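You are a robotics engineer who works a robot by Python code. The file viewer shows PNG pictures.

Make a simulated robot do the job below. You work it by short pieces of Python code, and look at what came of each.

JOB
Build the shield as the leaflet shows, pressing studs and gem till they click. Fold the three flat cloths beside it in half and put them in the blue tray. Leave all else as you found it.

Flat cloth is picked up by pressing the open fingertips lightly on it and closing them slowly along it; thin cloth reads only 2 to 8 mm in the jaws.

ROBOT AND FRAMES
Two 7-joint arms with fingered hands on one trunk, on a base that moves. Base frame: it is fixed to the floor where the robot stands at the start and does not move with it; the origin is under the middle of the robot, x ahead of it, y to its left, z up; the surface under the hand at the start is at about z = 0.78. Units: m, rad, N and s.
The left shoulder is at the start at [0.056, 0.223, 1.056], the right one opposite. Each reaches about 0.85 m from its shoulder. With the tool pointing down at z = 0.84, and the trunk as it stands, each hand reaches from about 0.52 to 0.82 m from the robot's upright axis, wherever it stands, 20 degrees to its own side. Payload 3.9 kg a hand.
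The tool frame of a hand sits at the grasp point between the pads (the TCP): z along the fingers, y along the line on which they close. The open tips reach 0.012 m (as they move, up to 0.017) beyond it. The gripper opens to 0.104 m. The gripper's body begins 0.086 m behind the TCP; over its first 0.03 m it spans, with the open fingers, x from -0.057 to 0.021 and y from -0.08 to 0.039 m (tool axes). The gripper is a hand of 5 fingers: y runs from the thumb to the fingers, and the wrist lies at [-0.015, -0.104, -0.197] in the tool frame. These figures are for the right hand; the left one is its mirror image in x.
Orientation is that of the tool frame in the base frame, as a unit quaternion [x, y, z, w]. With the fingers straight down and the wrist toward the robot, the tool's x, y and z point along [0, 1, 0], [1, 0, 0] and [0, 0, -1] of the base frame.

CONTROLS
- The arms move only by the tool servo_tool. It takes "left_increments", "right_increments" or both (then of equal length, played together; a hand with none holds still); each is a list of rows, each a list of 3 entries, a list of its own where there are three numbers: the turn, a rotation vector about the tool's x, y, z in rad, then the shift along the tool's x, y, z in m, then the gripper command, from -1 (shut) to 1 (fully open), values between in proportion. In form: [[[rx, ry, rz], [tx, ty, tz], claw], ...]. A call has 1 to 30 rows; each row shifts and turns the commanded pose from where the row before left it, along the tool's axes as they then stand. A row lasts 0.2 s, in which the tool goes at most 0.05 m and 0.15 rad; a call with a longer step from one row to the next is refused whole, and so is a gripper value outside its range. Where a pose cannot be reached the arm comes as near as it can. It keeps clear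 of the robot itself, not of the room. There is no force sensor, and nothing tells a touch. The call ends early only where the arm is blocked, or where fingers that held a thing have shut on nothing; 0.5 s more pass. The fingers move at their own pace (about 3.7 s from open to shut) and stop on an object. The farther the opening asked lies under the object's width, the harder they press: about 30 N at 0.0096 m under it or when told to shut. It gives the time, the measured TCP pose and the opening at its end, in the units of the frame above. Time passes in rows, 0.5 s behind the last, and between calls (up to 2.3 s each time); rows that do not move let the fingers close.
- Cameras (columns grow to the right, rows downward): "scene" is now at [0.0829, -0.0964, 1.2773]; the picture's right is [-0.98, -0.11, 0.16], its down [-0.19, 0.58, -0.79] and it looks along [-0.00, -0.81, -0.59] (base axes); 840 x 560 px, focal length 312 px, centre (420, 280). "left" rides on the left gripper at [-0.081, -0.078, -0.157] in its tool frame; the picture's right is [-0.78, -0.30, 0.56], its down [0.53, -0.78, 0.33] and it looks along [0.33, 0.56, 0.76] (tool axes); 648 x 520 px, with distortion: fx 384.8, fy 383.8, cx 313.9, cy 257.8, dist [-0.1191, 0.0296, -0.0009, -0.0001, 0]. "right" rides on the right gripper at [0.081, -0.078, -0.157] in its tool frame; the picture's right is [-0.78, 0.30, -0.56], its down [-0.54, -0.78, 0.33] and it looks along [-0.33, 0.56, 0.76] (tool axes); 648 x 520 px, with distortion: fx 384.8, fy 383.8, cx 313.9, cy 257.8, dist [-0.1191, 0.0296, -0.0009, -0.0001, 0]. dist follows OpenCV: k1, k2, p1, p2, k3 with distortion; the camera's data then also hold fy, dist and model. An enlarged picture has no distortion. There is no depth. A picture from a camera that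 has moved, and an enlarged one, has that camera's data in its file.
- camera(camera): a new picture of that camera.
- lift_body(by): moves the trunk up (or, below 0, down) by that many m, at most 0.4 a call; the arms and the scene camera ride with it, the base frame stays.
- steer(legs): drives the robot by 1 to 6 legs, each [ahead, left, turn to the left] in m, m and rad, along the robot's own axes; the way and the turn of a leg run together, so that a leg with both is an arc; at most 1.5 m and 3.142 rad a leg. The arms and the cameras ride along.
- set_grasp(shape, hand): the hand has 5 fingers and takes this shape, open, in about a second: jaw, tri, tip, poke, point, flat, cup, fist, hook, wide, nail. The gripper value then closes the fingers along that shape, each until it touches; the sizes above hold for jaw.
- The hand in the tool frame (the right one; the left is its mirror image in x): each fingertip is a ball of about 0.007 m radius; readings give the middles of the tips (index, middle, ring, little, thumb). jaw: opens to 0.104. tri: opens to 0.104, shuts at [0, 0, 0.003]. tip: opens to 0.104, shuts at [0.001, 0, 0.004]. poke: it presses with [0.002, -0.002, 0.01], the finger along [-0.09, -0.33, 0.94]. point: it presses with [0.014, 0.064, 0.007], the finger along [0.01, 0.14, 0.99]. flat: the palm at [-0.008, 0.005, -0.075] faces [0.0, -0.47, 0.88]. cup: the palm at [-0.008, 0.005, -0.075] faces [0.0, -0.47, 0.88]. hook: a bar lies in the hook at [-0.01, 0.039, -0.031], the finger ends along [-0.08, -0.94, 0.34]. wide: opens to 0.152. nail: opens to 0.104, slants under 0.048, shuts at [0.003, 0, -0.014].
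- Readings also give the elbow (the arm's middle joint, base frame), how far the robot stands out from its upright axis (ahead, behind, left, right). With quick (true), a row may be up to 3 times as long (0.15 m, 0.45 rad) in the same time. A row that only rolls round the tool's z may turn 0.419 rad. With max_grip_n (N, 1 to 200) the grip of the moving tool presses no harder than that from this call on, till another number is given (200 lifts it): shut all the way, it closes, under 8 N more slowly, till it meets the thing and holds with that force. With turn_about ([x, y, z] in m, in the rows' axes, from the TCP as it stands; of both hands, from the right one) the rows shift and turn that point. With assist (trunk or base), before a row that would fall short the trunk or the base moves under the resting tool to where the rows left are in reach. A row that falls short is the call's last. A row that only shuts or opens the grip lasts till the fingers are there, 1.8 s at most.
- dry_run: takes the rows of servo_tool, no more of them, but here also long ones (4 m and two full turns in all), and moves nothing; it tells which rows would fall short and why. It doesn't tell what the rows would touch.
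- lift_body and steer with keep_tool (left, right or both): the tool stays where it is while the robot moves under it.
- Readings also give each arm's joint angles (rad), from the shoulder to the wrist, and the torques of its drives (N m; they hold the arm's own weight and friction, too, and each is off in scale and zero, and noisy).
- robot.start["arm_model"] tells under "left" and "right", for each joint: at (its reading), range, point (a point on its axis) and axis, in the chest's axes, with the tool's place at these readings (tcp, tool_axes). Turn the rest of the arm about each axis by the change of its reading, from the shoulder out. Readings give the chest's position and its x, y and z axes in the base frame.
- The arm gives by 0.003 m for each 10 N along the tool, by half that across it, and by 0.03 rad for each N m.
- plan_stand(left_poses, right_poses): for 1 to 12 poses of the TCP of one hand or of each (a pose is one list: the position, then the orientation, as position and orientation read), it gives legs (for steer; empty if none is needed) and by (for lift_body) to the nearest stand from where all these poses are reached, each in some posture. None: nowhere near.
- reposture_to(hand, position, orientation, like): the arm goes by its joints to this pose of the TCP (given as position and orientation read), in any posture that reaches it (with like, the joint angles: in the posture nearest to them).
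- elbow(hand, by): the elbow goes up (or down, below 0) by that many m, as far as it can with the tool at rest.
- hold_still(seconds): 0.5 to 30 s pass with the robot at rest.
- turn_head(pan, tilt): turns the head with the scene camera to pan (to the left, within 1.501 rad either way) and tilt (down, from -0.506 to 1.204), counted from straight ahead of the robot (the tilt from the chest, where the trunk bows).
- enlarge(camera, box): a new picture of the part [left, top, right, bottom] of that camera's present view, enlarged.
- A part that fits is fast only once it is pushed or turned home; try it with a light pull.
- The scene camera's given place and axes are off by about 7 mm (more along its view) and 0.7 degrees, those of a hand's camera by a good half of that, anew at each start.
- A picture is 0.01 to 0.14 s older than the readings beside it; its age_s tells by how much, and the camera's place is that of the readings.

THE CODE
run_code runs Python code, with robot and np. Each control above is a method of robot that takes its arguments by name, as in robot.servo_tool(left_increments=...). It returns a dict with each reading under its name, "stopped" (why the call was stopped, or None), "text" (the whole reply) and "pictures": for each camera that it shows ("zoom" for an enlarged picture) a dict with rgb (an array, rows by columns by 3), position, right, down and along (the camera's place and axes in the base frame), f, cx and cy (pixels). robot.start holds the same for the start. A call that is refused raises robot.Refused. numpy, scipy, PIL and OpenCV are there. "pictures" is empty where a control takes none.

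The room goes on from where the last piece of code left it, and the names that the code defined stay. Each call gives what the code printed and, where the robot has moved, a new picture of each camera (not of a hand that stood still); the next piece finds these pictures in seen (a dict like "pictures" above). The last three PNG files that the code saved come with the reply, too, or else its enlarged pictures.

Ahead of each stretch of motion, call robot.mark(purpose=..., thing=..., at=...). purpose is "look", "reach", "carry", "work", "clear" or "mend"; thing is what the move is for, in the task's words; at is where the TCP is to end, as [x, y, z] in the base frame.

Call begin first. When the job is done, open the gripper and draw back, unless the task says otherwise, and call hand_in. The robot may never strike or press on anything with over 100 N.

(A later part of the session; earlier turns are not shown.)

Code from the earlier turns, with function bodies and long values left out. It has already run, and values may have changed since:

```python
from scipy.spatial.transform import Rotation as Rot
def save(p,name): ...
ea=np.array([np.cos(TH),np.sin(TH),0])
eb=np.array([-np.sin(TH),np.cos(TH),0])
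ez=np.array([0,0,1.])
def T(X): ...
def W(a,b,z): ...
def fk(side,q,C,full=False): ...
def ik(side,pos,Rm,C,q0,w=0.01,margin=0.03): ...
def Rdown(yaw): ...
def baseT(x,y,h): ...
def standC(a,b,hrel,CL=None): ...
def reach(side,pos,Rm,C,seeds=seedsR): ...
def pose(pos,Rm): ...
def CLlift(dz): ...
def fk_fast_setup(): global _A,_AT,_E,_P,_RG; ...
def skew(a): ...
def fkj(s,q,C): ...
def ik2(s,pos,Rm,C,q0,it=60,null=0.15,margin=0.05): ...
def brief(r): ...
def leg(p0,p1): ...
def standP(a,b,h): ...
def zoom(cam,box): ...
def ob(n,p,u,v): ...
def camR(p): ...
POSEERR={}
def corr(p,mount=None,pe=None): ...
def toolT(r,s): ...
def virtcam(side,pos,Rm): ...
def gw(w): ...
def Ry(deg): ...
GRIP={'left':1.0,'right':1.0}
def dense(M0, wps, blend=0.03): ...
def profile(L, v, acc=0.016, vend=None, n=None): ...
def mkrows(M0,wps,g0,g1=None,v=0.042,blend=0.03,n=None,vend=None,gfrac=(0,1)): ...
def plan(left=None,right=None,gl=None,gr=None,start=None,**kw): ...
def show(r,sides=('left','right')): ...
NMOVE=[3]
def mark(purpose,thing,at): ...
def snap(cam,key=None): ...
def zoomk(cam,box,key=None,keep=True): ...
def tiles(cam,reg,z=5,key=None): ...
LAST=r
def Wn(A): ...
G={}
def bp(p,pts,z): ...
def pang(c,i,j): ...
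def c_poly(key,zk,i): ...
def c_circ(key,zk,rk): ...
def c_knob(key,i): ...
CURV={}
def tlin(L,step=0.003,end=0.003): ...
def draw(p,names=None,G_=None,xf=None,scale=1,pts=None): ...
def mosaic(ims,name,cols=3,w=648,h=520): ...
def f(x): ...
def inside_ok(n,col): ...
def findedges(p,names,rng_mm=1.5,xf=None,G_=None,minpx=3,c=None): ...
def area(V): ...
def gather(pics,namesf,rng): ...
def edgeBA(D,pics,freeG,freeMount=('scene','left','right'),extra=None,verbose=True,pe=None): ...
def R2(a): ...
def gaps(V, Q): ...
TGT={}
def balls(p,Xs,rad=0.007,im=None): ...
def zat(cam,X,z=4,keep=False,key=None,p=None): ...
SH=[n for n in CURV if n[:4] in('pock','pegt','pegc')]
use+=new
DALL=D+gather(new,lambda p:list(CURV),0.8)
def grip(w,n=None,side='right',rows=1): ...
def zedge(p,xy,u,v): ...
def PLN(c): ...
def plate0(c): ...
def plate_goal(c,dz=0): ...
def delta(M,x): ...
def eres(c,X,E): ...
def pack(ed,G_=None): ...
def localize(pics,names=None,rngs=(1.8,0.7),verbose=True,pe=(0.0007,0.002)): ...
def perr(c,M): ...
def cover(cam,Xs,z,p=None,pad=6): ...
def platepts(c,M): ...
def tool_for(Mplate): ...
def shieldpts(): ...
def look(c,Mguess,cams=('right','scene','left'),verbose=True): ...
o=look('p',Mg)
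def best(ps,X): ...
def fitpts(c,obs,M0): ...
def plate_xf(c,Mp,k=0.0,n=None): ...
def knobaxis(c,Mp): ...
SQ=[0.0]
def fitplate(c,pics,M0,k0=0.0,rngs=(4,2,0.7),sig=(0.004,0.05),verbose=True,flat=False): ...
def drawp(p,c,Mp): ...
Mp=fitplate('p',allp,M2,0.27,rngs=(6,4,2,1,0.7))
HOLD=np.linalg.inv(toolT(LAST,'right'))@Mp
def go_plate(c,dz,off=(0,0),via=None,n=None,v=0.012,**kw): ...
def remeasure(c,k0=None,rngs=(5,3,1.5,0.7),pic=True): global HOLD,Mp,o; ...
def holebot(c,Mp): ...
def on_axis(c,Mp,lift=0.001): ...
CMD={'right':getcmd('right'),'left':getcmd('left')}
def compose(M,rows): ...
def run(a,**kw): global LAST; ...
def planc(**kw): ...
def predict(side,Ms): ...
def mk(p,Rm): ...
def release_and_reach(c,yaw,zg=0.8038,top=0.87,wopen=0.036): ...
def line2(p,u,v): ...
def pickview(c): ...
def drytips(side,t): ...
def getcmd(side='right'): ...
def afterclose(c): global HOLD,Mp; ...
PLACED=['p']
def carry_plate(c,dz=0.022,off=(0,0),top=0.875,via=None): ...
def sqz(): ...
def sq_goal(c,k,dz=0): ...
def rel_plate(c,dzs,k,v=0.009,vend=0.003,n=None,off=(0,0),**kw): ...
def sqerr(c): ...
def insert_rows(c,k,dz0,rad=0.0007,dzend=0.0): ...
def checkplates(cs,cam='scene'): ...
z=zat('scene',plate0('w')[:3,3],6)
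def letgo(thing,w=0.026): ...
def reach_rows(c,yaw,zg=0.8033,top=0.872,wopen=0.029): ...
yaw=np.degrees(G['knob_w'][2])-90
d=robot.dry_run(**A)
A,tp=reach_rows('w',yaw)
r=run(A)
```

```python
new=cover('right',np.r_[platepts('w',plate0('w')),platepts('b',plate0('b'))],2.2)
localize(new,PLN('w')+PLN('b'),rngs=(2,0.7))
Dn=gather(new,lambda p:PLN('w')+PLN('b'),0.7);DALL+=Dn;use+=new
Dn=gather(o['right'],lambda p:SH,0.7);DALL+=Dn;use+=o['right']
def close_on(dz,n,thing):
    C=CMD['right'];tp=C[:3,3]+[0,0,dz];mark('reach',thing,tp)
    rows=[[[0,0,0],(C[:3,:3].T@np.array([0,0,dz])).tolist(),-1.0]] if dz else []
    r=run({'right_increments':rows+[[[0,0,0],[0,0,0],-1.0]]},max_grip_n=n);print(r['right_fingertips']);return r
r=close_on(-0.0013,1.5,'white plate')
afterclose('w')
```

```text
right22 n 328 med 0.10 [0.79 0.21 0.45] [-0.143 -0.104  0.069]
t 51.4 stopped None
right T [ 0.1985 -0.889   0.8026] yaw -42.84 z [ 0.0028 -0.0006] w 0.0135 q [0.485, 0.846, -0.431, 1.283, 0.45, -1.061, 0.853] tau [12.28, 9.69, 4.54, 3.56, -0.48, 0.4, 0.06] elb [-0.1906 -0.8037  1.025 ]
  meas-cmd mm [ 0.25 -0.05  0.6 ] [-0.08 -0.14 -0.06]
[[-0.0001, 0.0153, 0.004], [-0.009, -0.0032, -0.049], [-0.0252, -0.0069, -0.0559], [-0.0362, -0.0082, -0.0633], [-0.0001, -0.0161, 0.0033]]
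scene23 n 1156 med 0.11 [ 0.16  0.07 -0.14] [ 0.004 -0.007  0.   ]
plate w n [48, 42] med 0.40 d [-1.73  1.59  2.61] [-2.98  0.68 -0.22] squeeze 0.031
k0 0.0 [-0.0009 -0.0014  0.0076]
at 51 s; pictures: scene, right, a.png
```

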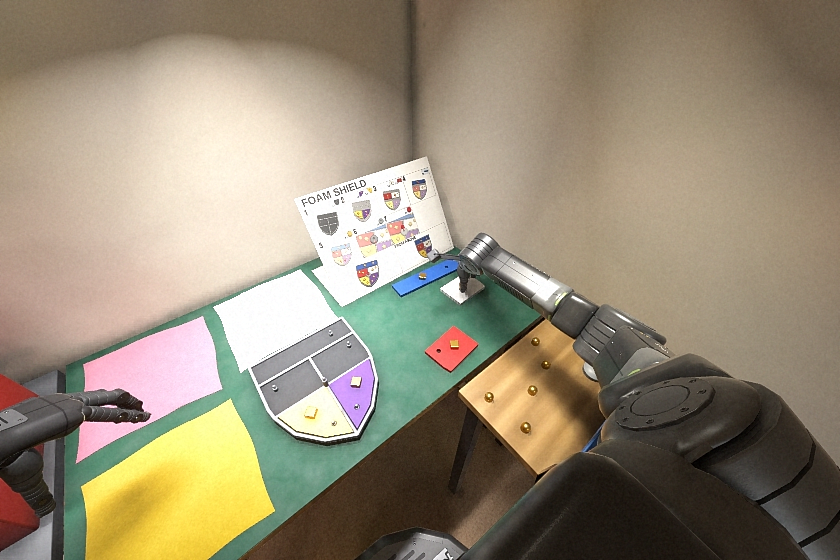

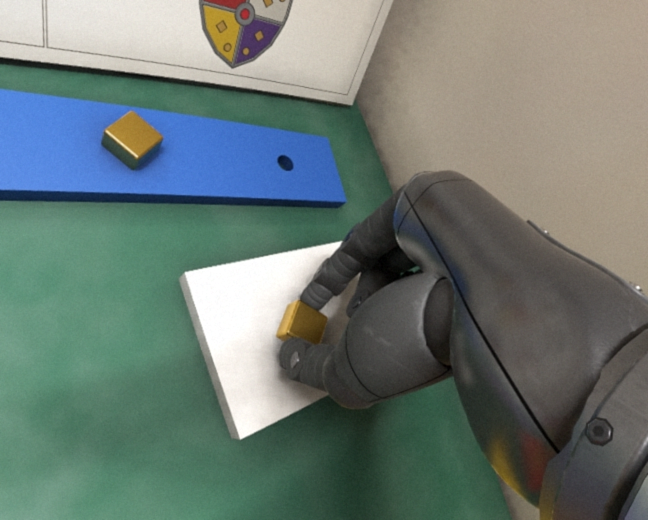

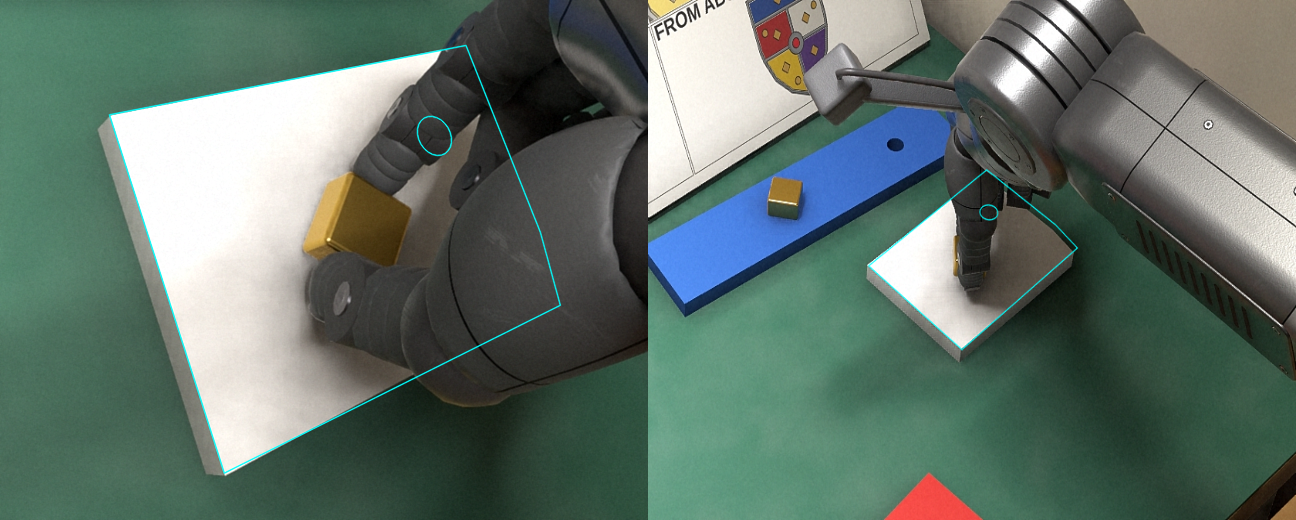

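```python
def afterclose(c):
    global HOLD,Mp
    key='right%d'%NMOVE[0];POSEERR[key]=POSEERR.get('right%d'%(NMOVE[0]-1),np.zeros(6)).copy()
    ps=cover('right',platepts(c,plate0(c)),2.2)
    Mp=fitplate(c,ps,plate0(c),sqz(),rngs=(4,2,1.2,0.7),flat=True);HOLD=np.linalg.inv(toolT(LAST,'right'))@Mp
    mosaic([drawp(best(ps,Mp[:3,3]),c,Mp)],'a.png',1);print(HOLD[:3,3])
afterclose('w')
assert np.linalg.norm(Mp[:3,3]-plate0('w')[:3,3])<0.004
mark('carry','white plate',W(*TGT['w'][:2],0.82))
A=carry_plate('w',0.022,(0.002,-0.003));d=robot.dry_run(**A);print(len(A['right_increments']),d['text'][:60]);assert 'every row' in d['text']
r=run(A);print(r['right_fingertips'],sqz())
remeasure('w',0.05);sqerr('w')
```

```text
plate w n [49] med 0.04 d [-0.33  0.42 -0.  ] [-0.   -0.    0.21] squeeze 0.012
[-0.0002  0.0002  0.0102]
16 every row is in reach
right fingertips at the last pose, as 
t 55.7 stopped None
right T [ 0.2077 -0.5018  0.8405] yaw -45.54 z [ 0.0038 -0.0023] w 0.0159 q [0.651, 0.255, -0.838, 1.628, -0.024, -1.812, 1.403] tau [15.19, 0.28, 3.34, 4.36, -0.66, 0.16, -0.02] elb [-0.0928 -0.6397  0.965 ]
  meas-cmd mm [-0.39 -1.28  0.32] [-0.11 -0.03  0.41]
[[-0.0001, 0.0153, 0.004], [-0.0083, -0.0025, -0.0508], [-0.0249, -0.0071, -0.0565], [-0.036, -0.008, -0.0649], [-0.0001, -0.0161, 0.0033]] 0.0
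plate w n [29, 39, 20, 20, 16, 15, 60, 33, 32, 14] med 0.21 d [-0.27  0.2  -0.03] [-1.35 -2.41  0.44] squeeze 0.066
off goal a,b,z mm [ 1.31 -4.2  22.29] rot a,b,z deg [-0.57 -2.78  0.84] hole-peg [ 1.86 -3.79]
squeezed hole bottom - peg [ 0.53 -2.11] z 0.8222 gaps [ 0.1  2.1  1.3 -1.5 -1.2 -2.3  3.5  5.5  8.9  5. ] corner z [0.8227 0.8235 0.8208 0.8198 0.819 ]
at 56 s; pictures: scene, right, a.png
```

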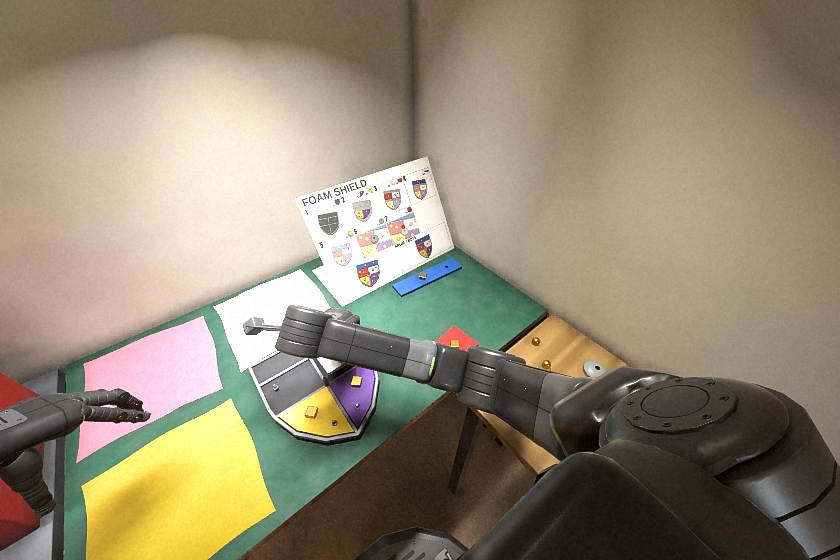

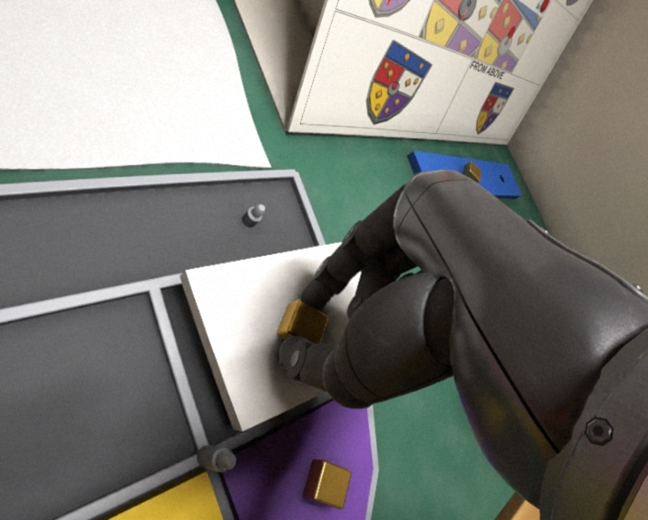

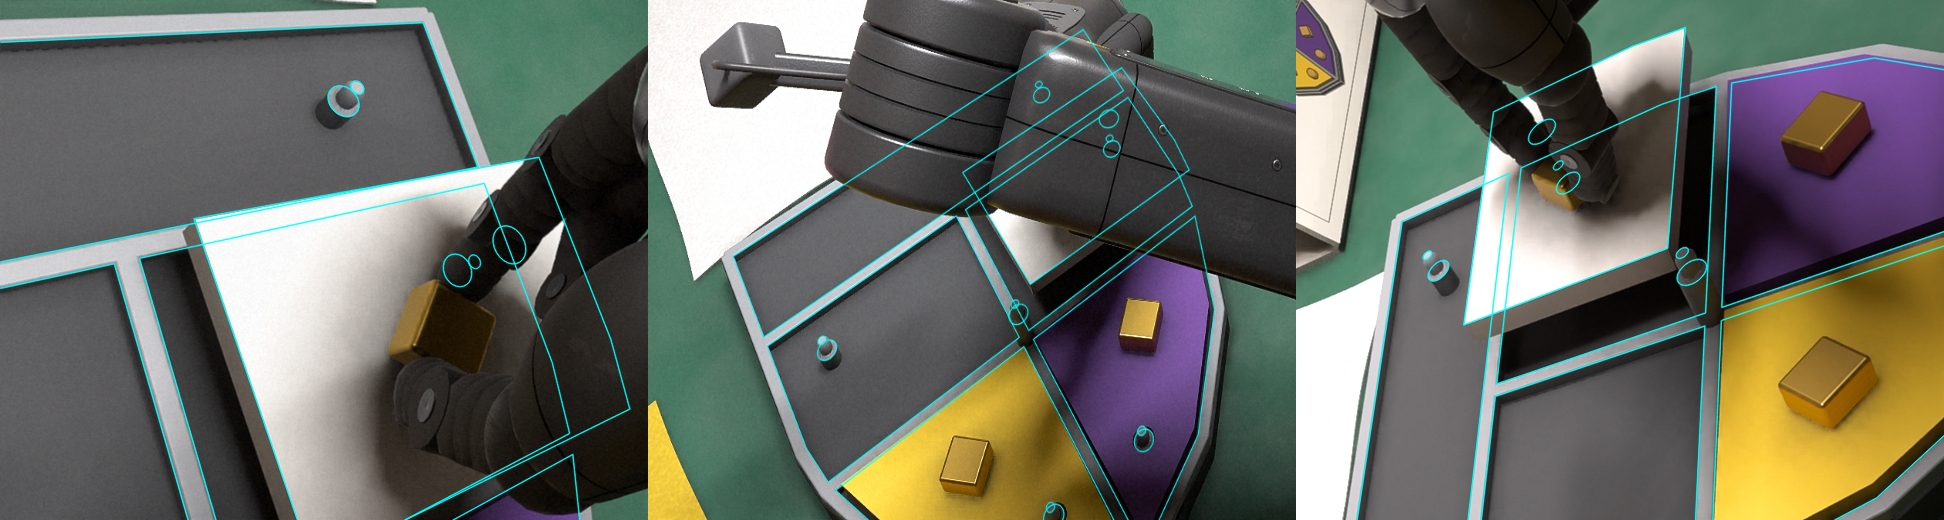

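```python
def PLN(c): return [n for n in CURV if n[:6] in('poly_'+c,'hole_'+c) and '_s' not in n[5:]]
SEAT={}
def seat(c,pics):
    global SH
    SH=[n for n in SH if not n.startswith('pock_'+c) and n!='pegc_'+c]
    M=fitplate(c,pics,plate_goal(c),0.0,rngs=(3,1.5,0.7),sig=(0.002,0.02));perr(c,M);SEAT[c]=M
    V=T(plate_xf(c,M)(0,np.c_[G['poly_'+c],np.full(len(G['poly_'+c]),G['z_pl'][0])]));G['sp_'+c]=V[:,:2];G['sz_'+c]=np.array([V[:,2].mean()])
    for i in range(len(V)):
        n='poly_%s_s%d'%(c,i);CURV[n]=(c_poly('sp_'+c,'sz_'+c,i),CURV['poly_%s%d'%(c,i)][1],1)
        if n not in SH:SH.append(n)
SH=[n for n in SH if n[:6] not in('pock_p','pock_y')]
allp=o['right']+o['scene']+o['left'];localize(allp)
k_=SQ[0]
for c in 'py':seat(c,allp)
localize(allp);Mp=fitplate('w',allp,Mp,k_,rngs=(1.5,0.7));perr('w',Mp);HOLD=np.linalg.inv(toolT(LAST,'right'))@Mp
r=rel_plate('w',[0.0205,0.011],SQ[0],v=0.006)
remeasure('w',SQ[0],rngs=(4,2,0.7));sqerr('w')
```

```text
left24 n 580 med 0.07 [-0.33  0.12 -0.24] [ 0.026 -0.034 -0.016]
right24 n 422 med 0.14 [-0.49  0.31  0.23] [-0.035 -0.228  0.066]
scene24 n 400 med 0.09 [0.28 0.15 0.33] [ 0.008  0.017 -0.009]
plate p n [3, 6, 22, 69, 73, 38, 82, 11, 19] med 0.07 d [0.65 0.12 0.17] [ 0.04 -0.06  0.93] squeeze 0.000
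off goal a,b,z mm [0.57 0.33 0.17] rot a,b,z deg [ 0.06 -0.04  0.93] hole-peg [ 0.18 -0.12]
plate y n [16, 14, 56, 105, 39, 88, 49, 97] med 0.10 d [-1.05 -0.76  0.18] [-0.12 -0.01 -0.39] squeeze 0.003
off goal a,b,z mm [-0.73 -1.07  0.18] rot a,b,z deg [-0.11 -0.04 -0.39] hole-peg [-0.81 -0.65]
left24 n 942 med 0.08 [-0.12  0.26 -0.25] [ 0.015 -0.021 -0.038]
right24 n 481 med 0.18 [-0.34  0.45  0.08] [-0.088 -0.196  0.053]
scene24 n 621 med 0.10 [0.4  0.23 0.58] [ 0.003  0.034 -0.011]
plate w n [29, 39, 20, 20, 16, 15, 60, 33, 32, 14] med 0.10 d [ 0.14 -0.1  -0.02] [ 0.04  0.14 -0.  ] squeeze 0.063
off goal a,b,z mm [ 1.47 -4.25 22.27] rot a,b,z deg [-0.58 -2.63  0.84] hole-peg [ 2.03 -3.83]
t 57.2 stopped None
right T [ 0.208 -0.499  0.829] yaw -46.15 z [-0.0447  0.0077] w 0.0159 q [0.667, 0.239, -0.845, 1.571, 0.014, -1.81, 1.407] tau [14.94, -0.28, 3.39, 4.89, -0.73, 0.04, -0.02] elb [-0.0881 -0.6348  0.968 ]
  meas-cmd mm [-0.51 -0.59  0.11] [-0.06  0.11  0.26]
plate w n [28, 37, 15, 15, 16, 17, 56, 33, 33, 13] med 0.08 d [-0.08 -0.01  0.05] [-0.14 -0.02  0.05] squeeze 0.067
off goal a,b,z mm [ 1.16 -1.33 10.84] rot a,b,z deg [-0.14  0.08  0.3 ] hole-peg [ 1.42 -1.09]
squeezed hole bottom - peg [-0.41  0.72] z 0.8097 gaps [0.2 3.3 3.9 1.6 1.7 0.8 2.3 5.3 5.7 2.5] corner z [0.8095 0.8097 0.8098 0.8098 0.8096]
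at 57 s; pictures: scene, right, a.png
```

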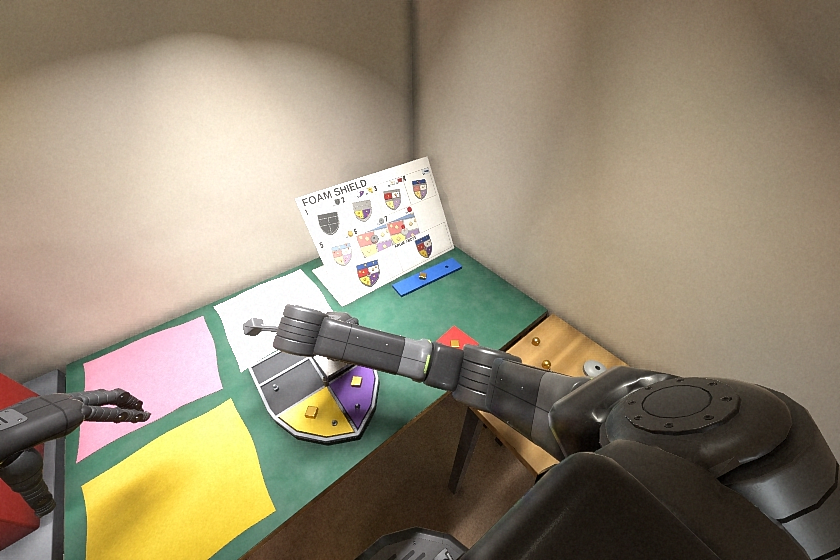

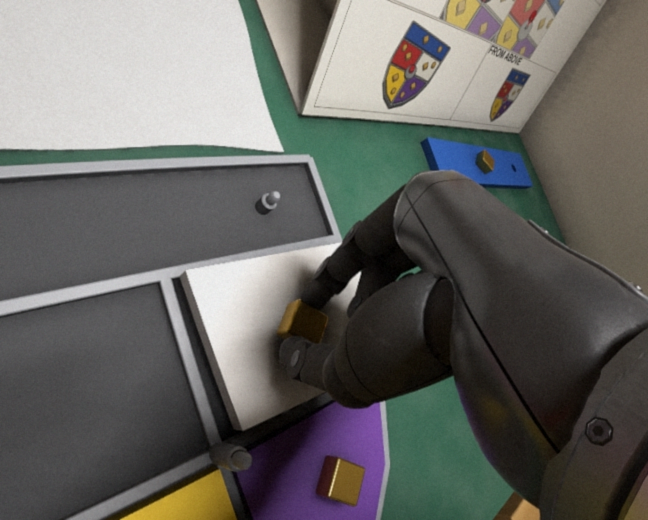

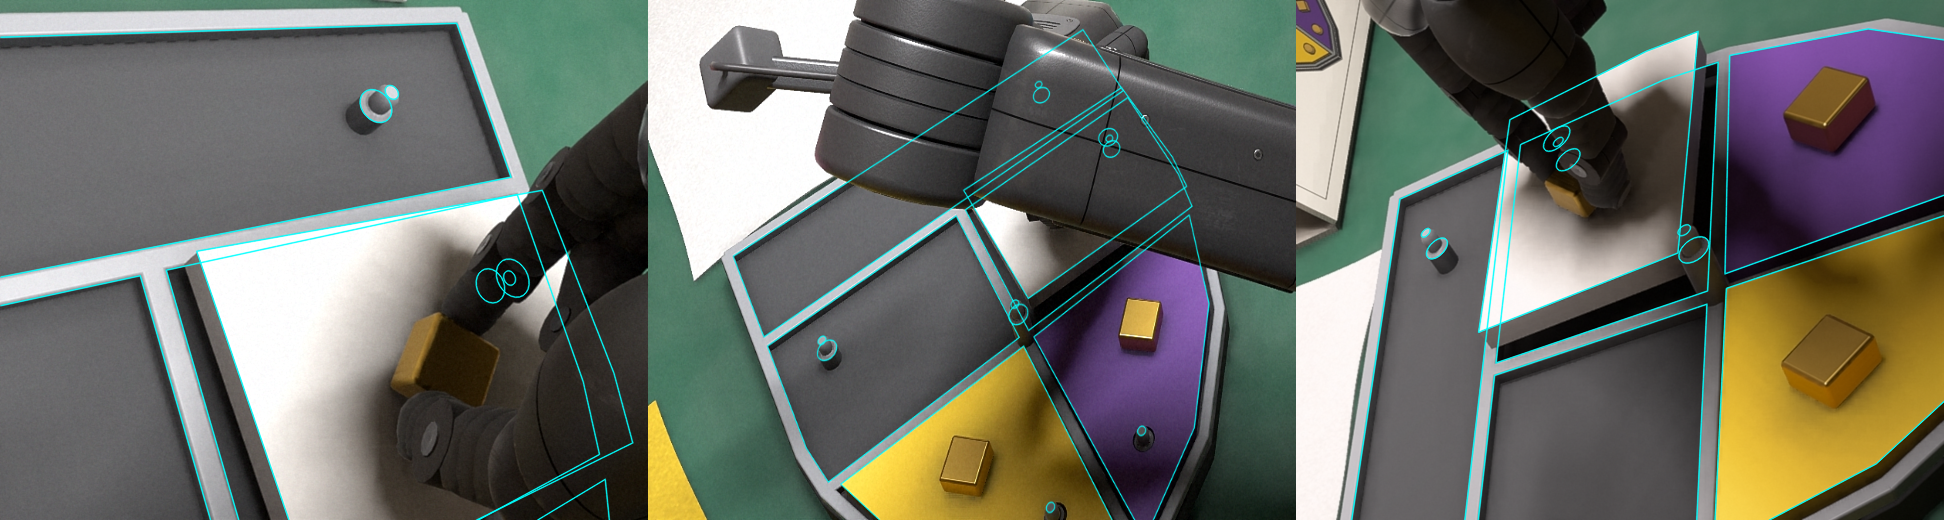

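```python
for c in 'wrb':
  for k_ in (0.05,0.067):
    M,gp=sq_goal(c,k_);V=np.c_[G['poly_'+c],np.full(len(G['poly_'+c]),G['z_pl'][0])]
    print(c,k_,round(gp*1e3,2),((T(M[:3,3])[:2]-TGT[c][:2])*1e3).round(2),np.degrees(Rot.from_matrix(M[:3,:3]).as_rotvec()[2]-TGT[c][2]).round(2),(gaps(T(plate_xf(c,M,k_,knobaxis(c,M))(0,V))[:,:2],G['pock_'+c])*1e3).round(1))
```

```text
w 0.05 0.33 [ 1.09 -1.6 ] 0.3 [0.3 2.4 2.8 1.  1.2 0.4 2.4 4.6 5.2 2.7]
w 0.067 -0.03 [ 1.43 -2.12] 0.5 [ 0.1  2.8  3.3  0.8  1.  -0.   2.8  5.5  6.6  3.1]
r 0.05 1.37 [-0.28  0.15] 0.4 [1.7 3.7 4.3 1.8 1.4 3.2 4.  3.4 3.3 1.4]
r 0.067 1.29 [-0.3   0.23] 0.6 [1.8 4.3 5.3 1.8 1.4 3.8 4.9 4.1 3.9 1.3]
b 0.05 1.32 [ 0.17 -2.26] 1.3 [1.6 2.2 3.7 1.3 2.1 2.7 6.9 4.5]
b 0.067 1.28 [ 0.34 -2.98] 1.7 [1.5 2.5 4.4 1.3 2.2 3.3 8.7 5.6]
at 57 s; pictures: none, as the robot has not moved
```

```python
def insert_rows(c,k,dz0,rad=0.0007,dzend=0.0,kend=None,wait=0):
    C=CMD['right'];kend=k if kend is None else kend;seq=[(dz0,0,0,k)]*(1+wait)+[(dz0-0.001,0,0,k),(0.0088,0,0,k)]
    for i in range(5):
        an=2*np.pi*i/4;seq.append((0.0080-0.0005*i,rad*np.cos(an),rad*np.sin(an),k))
    seq+=[(0.0052,0,0,kend),(0.0035,0,0,kend),(0.0015,0,0,kend),(dzend,0,0,kend)]
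    rows=[];M=C.copy()
    for dz,da,db,kk in seq:
        g=sq_goal(c,kk,dz)[0];g[:3,3]+=da*ea+db*eb;N=g@np.linalg.inv(Mp)@C
        rows.append([Rot.from_matrix(M[:3,:3].T@N[:3,:3]).as_rotvec().tolist(),(M[:3,:3].T@(N[:3,3]-M[:3,3])).tolist(),GRIP['right']]);M=N
    return {'right_increments':rows}
r=run(insert_rows('w',0.055,0.011,kend=0.04),max_grip_n=1)
remeasure('w',0.05,rngs=(6,4,2,0.7));sqerr('w')
```

```text
t 59.8 stopped None
right T [ 0.2077 -0.4994  0.82  ] yaw -46.14 z [-0.0362  0.0129] w 0.0168 q [0.651, 0.241, -0.846, 1.559, 0.003, -1.78, 1.417] tau [13.56, -0.04, 2.89, 3.85, -0.62, 0.15, 0.04] elb [-0.0922 -0.6352  0.965 ]
  meas-cmd mm [-0.43 -0.99  1.94] [-0.04 -0.33  0.26]
plate w n [26, 37, 16, 18, 18, 18, 52, 28, 34, 12] med 0.17 d [0.46 0.49 0.49] [-1.42 -3.81 -1.62] squeeze 0.018
off goal a,b,z mm [ 1.25 -1.07  2.32] rot a,b,z deg [ 0.08 -4.47 -1.31] hole-peg [ 0.43 -1.33]
squeezed hole bottom - peg [ 0.68 -0.82] z 0.8024 gaps [-1.6  1.7  0.6  1.4  1.5  1.6  2.1  5.5  2.3  3.2] corner z [0.8045 0.8042 0.7996 0.798  0.7984]
at 60 s; pictures: scene, right, a.png
```

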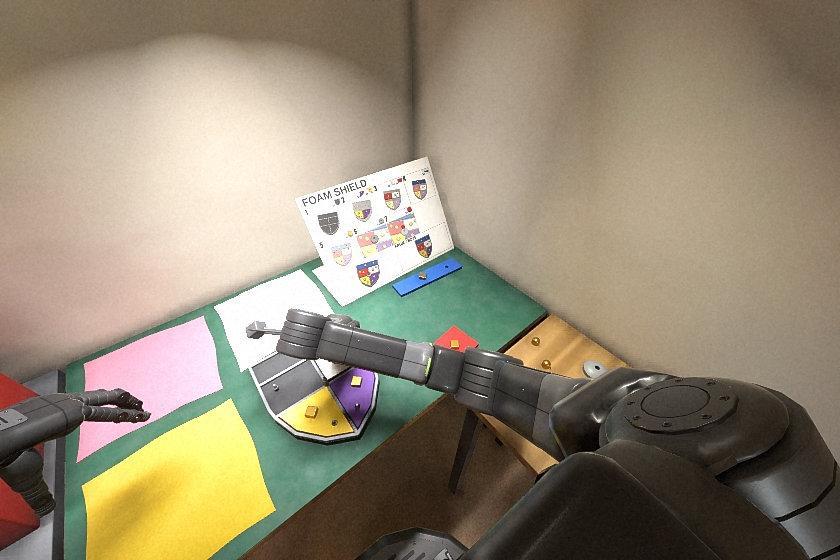

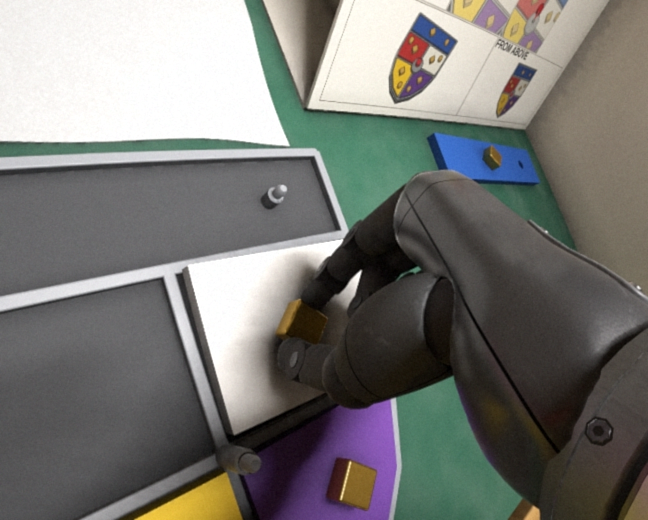

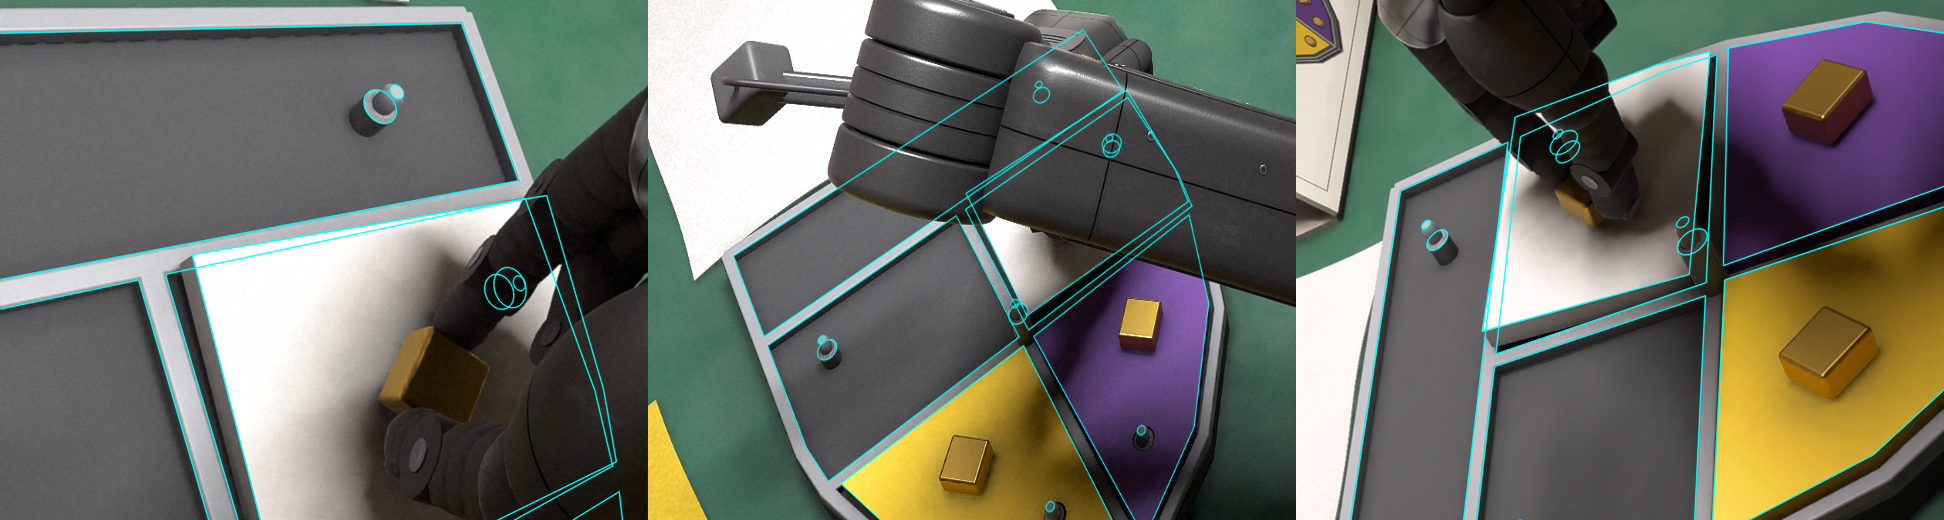

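```python
def seqrows(Ms,side='right',g=None):
    rows=[];M=CMD[side].copy()
    for N in Ms:
        rows.append([Rot.from_matrix(M[:3,:3].T@N[:3,:3]).as_rotvec().tolist(),(M[:3,:3].T@(N[:3,3]-M[:3,3])).tolist(),GRIP[side] if g is None else g]);M=N
    return {side+'_increments':rows}
def dtab(M,da=0,db=0,dz=0,yaw=0): return delta(M,np.r_[da*ea+db*eb+dz*ez,0,0,np.radians(yaw)])
C=CMD['right']
mark('mend','white plate',dtab(C,-0.0013,0.0008)[:3,3])
r=run(seqrows([dtab(C,-0.0004,0.0003,0.002,0.6),dtab(C,-0.0012,0.0007,0.0022,1.6),dtab(C,-0.0016,0.0009,0.002,2.3),dtab(C,-0.0014,0.0009,0.001,2.0),dtab(C,-0.0012,0.0009,0.0,1.6)]))
remeasure('w',0.03,rngs=(6,4,2,0.7));sqerr('w')
```

```text
t 61.2 stopped None
right T [ 0.2063 -0.498   0.8186] yaw -44.73 z [-0.0442  0.0099] w 0.0168 q [0.649, 0.246, -0.85, 1.566, 0.01, -1.773, 1.396] tau [14.89, 0.41, 3.18, 5.23, -0.67, 0.11, 0.01] elb [-0.0929 -0.6365  0.964 ]
  meas-cmd mm [-0.68 -0.49  0.54] [-0.    0.13  0.08]
plate w n [25, 38, 15, 16, 17, 17, 55, 31, 35, 13] med 0.08 d [-0.24 -0.74 -0.61] [1.12 3.52 0.45] squeeze 0.023
off goal a,b,z mm [-0.27 -0.48  0.31] rot a,b,z deg [-0.08 -0.34  0.57] hole-peg [ 0.15 -0.16]
squeezed hole bottom - peg [-0.42  0.45] z 0.7993 gaps [2.  2.1 2.7 1.4 1.5 0.9 1.6 1.9 3.1 1.3] corner z [0.7993 0.7994 0.7991 0.799  0.7988]
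at 61 s; pictures: scene, a.png
```

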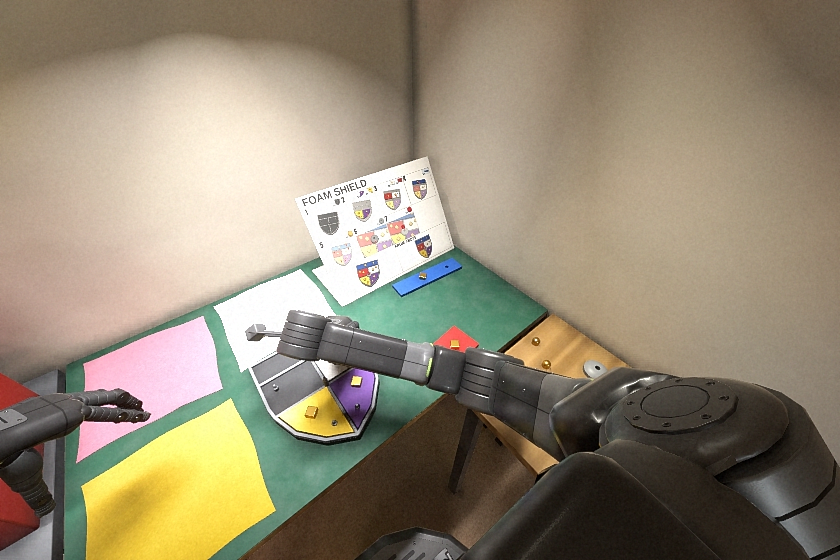

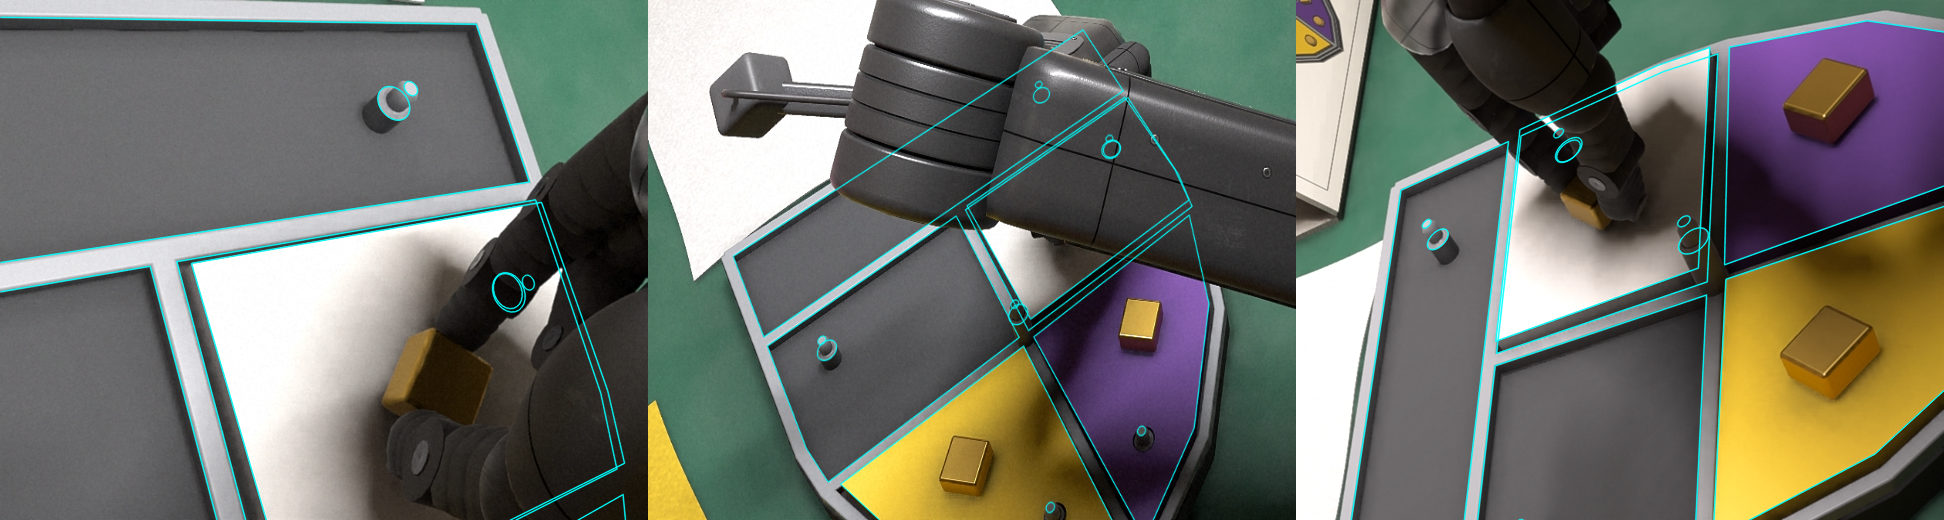

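```python
def dry(Ms,side='right'):
    d=robot.dry_run(**seqrows(Ms,side));return d['text'].split('fingertips at')[0]
for c,y in (('r',np.degrees(G['knob_r'][2])-90),('r',np.degrees(G['knob_r'][2])),('b',np.degrees(G['knob_b'][2])-90)):
    k=G['knob_'+c];y2=y+np.degrees(TGT[c][2]);C=CMD['right']
    Ms=[dtab(C,dz=0.05),mk(W(k[0],k[1],0.87),Ry(y)),mk(W(k[0],k[1],0.802),Ry(y)),mk(W(k[0],k[1],0.875),Ry(y)),mk(W(*TGT[c][:2],0.875),Ry(y2)),mk(W(*TGT[c][:2],0.818),Ry(y2))]
    print(c,y,dry(Ms));predict('right',[Ms[2],Ms[4],Ms[5]])
```

```text
r -38.461057525996964 every row is in reach
right 
pred [ 0.11  1.05 -0.56  2.04  0.27 -1.29  1.4 ] err 0.0000 margin 0.48 elbow [-0.278 -0.834  1.048] wrist [-0.022 -0.679  0.999]
pred [ 0.77  0.01 -0.94  1.5  -0.05 -1.95  1.49] err 0.0000 margin 0.06 elbow [-0.055 -0.559  0.985] wrist [ 0.123 -0.329  1.072]
pred [ 0.72  0.02 -1.    1.4  -0.06 -1.81  1.56] err 0.0000 margin 0.20 elbow [-0.067 -0.561  0.973] wrist [ 0.123 -0.329  1.015]
r 51.538942474003036 every row is in reach
right 
pred [ 0.47  1.29 -0.92  1.63  1.88 -0.72 -1.05] err 0.0000 margin 0.88 elbow [-0.255 -0.866  1.127] wrist [ 0.016 -0.823  0.999]
pred [ 0.94  0.47 -1.12  1.64  0.92 -1.07  0.15] err 0.0000 margin 0.87 elbow [-0.055 -0.704  1.042] wrist [ 0.143 -0.477  1.072]
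pred [ 0.86  0.45 -1.15  1.54  0.87 -0.95  0.1 ] err 0.0000 margin 0.85 elbow [-0.066 -0.696  1.021] wrist [ 0.143 -0.477  1.015]
b -49.17373960568712 every row is in reach
right 
pred [ 0.87  0.53 -0.63  0.82  0.29 -1.06  0.96] err 0.0000 margin 0.79 elbow [-0.073 -0.727  1.039] wrist [ 0.225 -0.759  0.999]
pred [ 0.92  0.02 -0.92  1.21  0.05 -1.74  1.43] err 0.0000 margin 0.27 elbow [-0.023 -0.564  1.022] wrist [ 0.198 -0.363  1.072]
pred [ 0.88  0.02 -1.    1.1   0.06 -1.6   1.51] err 0.0000 margin 0.40 elbow [-0.031 -0.562  1.012] wrist [ 0.198 -0.363  1.015]
at 61 s; pictures: scene
```

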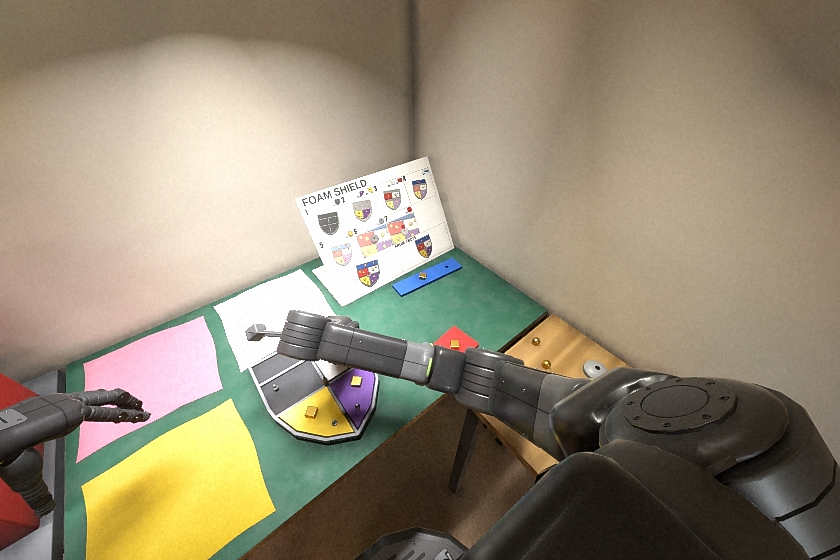

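```python
letgo('white plate',0.025);PLACED.append('w')
yaw=np.degrees(G['knob_r'][2])-90
A,tp=reach_rows('r',yaw,zg=0.8022,top=0.868,wopen=0.031)
mark('reach','red plate',tp);r=run(A)
pickview('r')
```

```text
t 62.9 stopped None
right T [ 0.2061 -0.4982  0.8186] yaw -44.73 z [-0.0442  0.0099] w 0.024 q [0.648, 0.246, -0.85, 1.567, 0.01, -1.773, 1.396] tau [15.1, -0.18, 3.32, 5.01, -0.72, 0.08, 0.01] elb [-0.0929 -0.6365  0.964 ]
  meas-cmd mm [-0.84 -0.65  0.54] [-0.    0.13  0.08]
t 66.5 stopped None
right T [ 0.0689 -0.7321  0.8022] yaw -38.34 z [-0.0051  0.0037] w 0.0288 q [0.052, 0.997, -0.463, 2.04, 0.257, -1.321, 1.326] tau [8.79, 9.44, 4.64, 3.57, -0.8, 0.23, -0.03] elb [-0.2854 -0.8267  1.031 ]
  meas-cmd mm [ 0.37 -0.63  0.  ] [0.3  0.2  0.12]
right29 n 139 med 0.08 [0.36 0.51 0.08] [ 0.003 -0.003  0.031]
tips rel knob (tool axes, mm; z = below plate top) [[ -0.2  21.4  -5.6]
 [  0.9 -23.9  -6.3]]
at 67 s; pictures: scene, right, a.png
```

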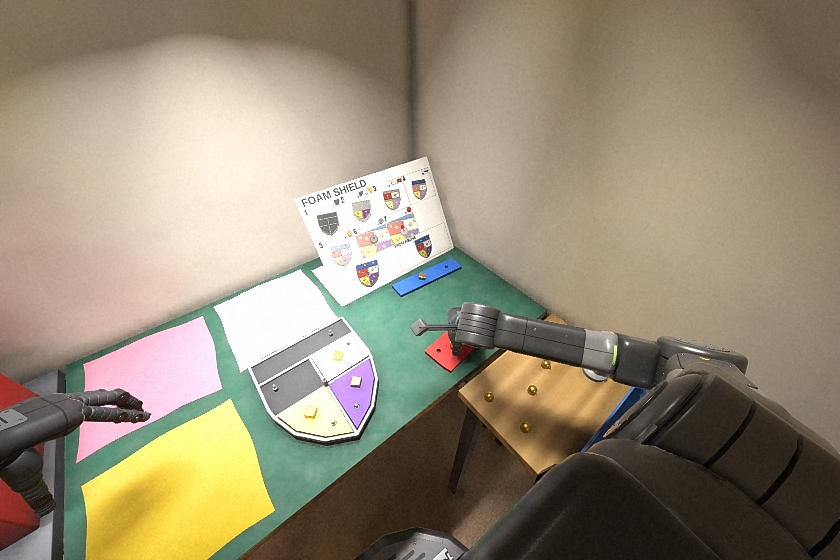

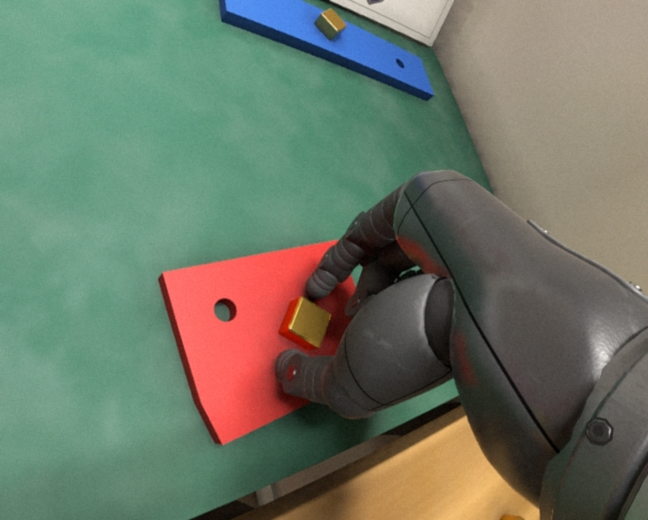

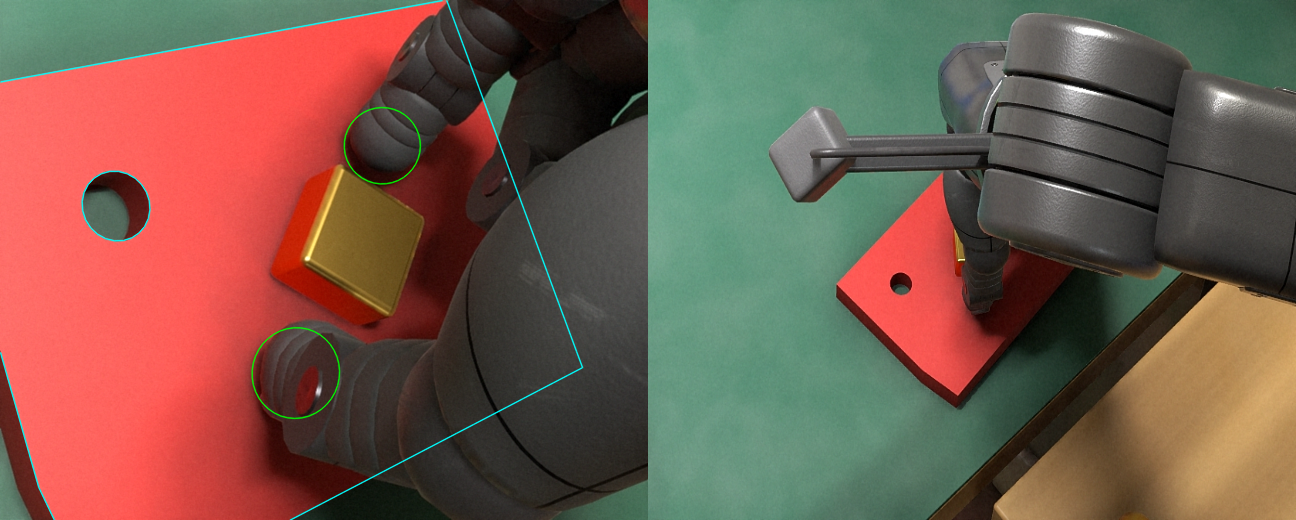

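```python
new=cover('right',np.r_[platepts('r',plate0('r')),platepts('b',plate0('b'))],2.2)
localize(new,PLN('r')+PLN('b'),rngs=(2,0.7))
DALL+=gather(new,lambda p:PLN('r')+PLN('b'),0.7);use+=new
DALL+=gather(o['right'],lambda p:[n for n in SH if '_s' not in n[5:]],0.7);use+=o['right']
ps=cover('scene',shieldpts(),5)+cover('left',shieldpts(),3.5);SH=[n for n in SH if n[:6]!='pock_w'];localize(ps);seat('w',ps)
r=close_on(0.0004,1.5,'red plate')
afterclose('r')
assert np.linalg.norm(Mp[:3,3]-plate0('r')[:3,3])<0.005
mark('carry','red plate',W(*TGT['r'][:2],0.82))
A=carry_plate('r',0.023,(0.002,0.002),top=0.87);d=robot.dry_run(**A);print(len(A['right_increments']),d['text'][:60]);assert 'every row' in d['text']
r=run(A)
remeasure('r',0.06);sqerr('r')
```

```text
right29 n 248 med 0.11 [-0.04  0.52  0.2 ] [ 0.009 -0.122  0.062]
left29 n 1196 med 0.11 [-0.47  0.08  0.02] [ 0.054 -0.062  0.008]
scene29 n 972 med 0.10 [0.17 0.04 0.22] [0.006 0.009 0.019]
plate w n [103, 100, 98, 71, 42, 22] med 0.12 d [-0.75 -0.08  0.46] [-0.25  0.02  0.96] squeeze 0.004
off goal a,b,z mm [-0.68 -0.32  0.46] rot a,b,z deg [-0.24 -0.06  0.96] hole-peg [-0.01  0.12]
t 67.9 stopped None
right T [ 0.0689 -0.7321  0.8029] yaw -38.34 z [-0.0051  0.0037] w 0.0159 q [0.052, 0.998, -0.463, 2.042, 0.258, -1.321, 1.326] tau [8.03, 9.59, 4.77, 3.75, -0.76, 0.19, 0.01] elb [-0.2854 -0.8267  1.031 ]
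  meas-cmd mm [ 0.37 -0.63  0.3 ] [0.3  0.2  0.12]
[[0.0007, 0.0152, 0.0035], [-0.009, -0.0033, -0.0494], [-0.0247, -0.0066, -0.0571], [-0.0369, -0.0078, -0.064], [-0.0005, -0.0146, 0.0032]]
plate r n [78] med 0.22 d [-0.05 -0.87  0.  ] [-0.   -0.    0.37] squeeze 0.009
[-0.0002  0.0011  0.0105]
15 every row is in reach
right fingertips at the last pose, as 
t 72.0 stopped None
right T [ 0.2075 -0.3913  0.8414] yaw -45.32 z [-0.0026  0.0078] w 0.0162 q [0.707, -0.005, -0.929, 1.442, -0.108, -1.864, 1.492] tau [15.05, -3.0, 2.75, 5.28, -0.75, 0.0, -0.01] elb [-0.0697 -0.5551  0.971 ]
  meas-cmd mm [-1.16 -1.21 -0.08] [ 0.15 -0.18  0.24]
plate r n [61, 56, 42, 41, 7, 7, 48, 18, 78, 26] med 0.18 d [-0.28 -0.02  1.36] [-2.06  0.98  0.25] squeeze 0.057
off goal a,b,z mm [ 0.61  0.72 24.28] rot a,b,z deg [-2.06  0.12  0.49] hole-peg [0.39 1.01]
squeezed hole bottom - peg [0.86 0.19] z 0.8218 gaps [0.9 3.  4.9 2.1 2.3 4.3 4.3 3.6 3.3 1.1] corner z [0.8209 0.8247 0.8249 0.8212 0.8211]
at 72 s; pictures: scene, right, a.png
```

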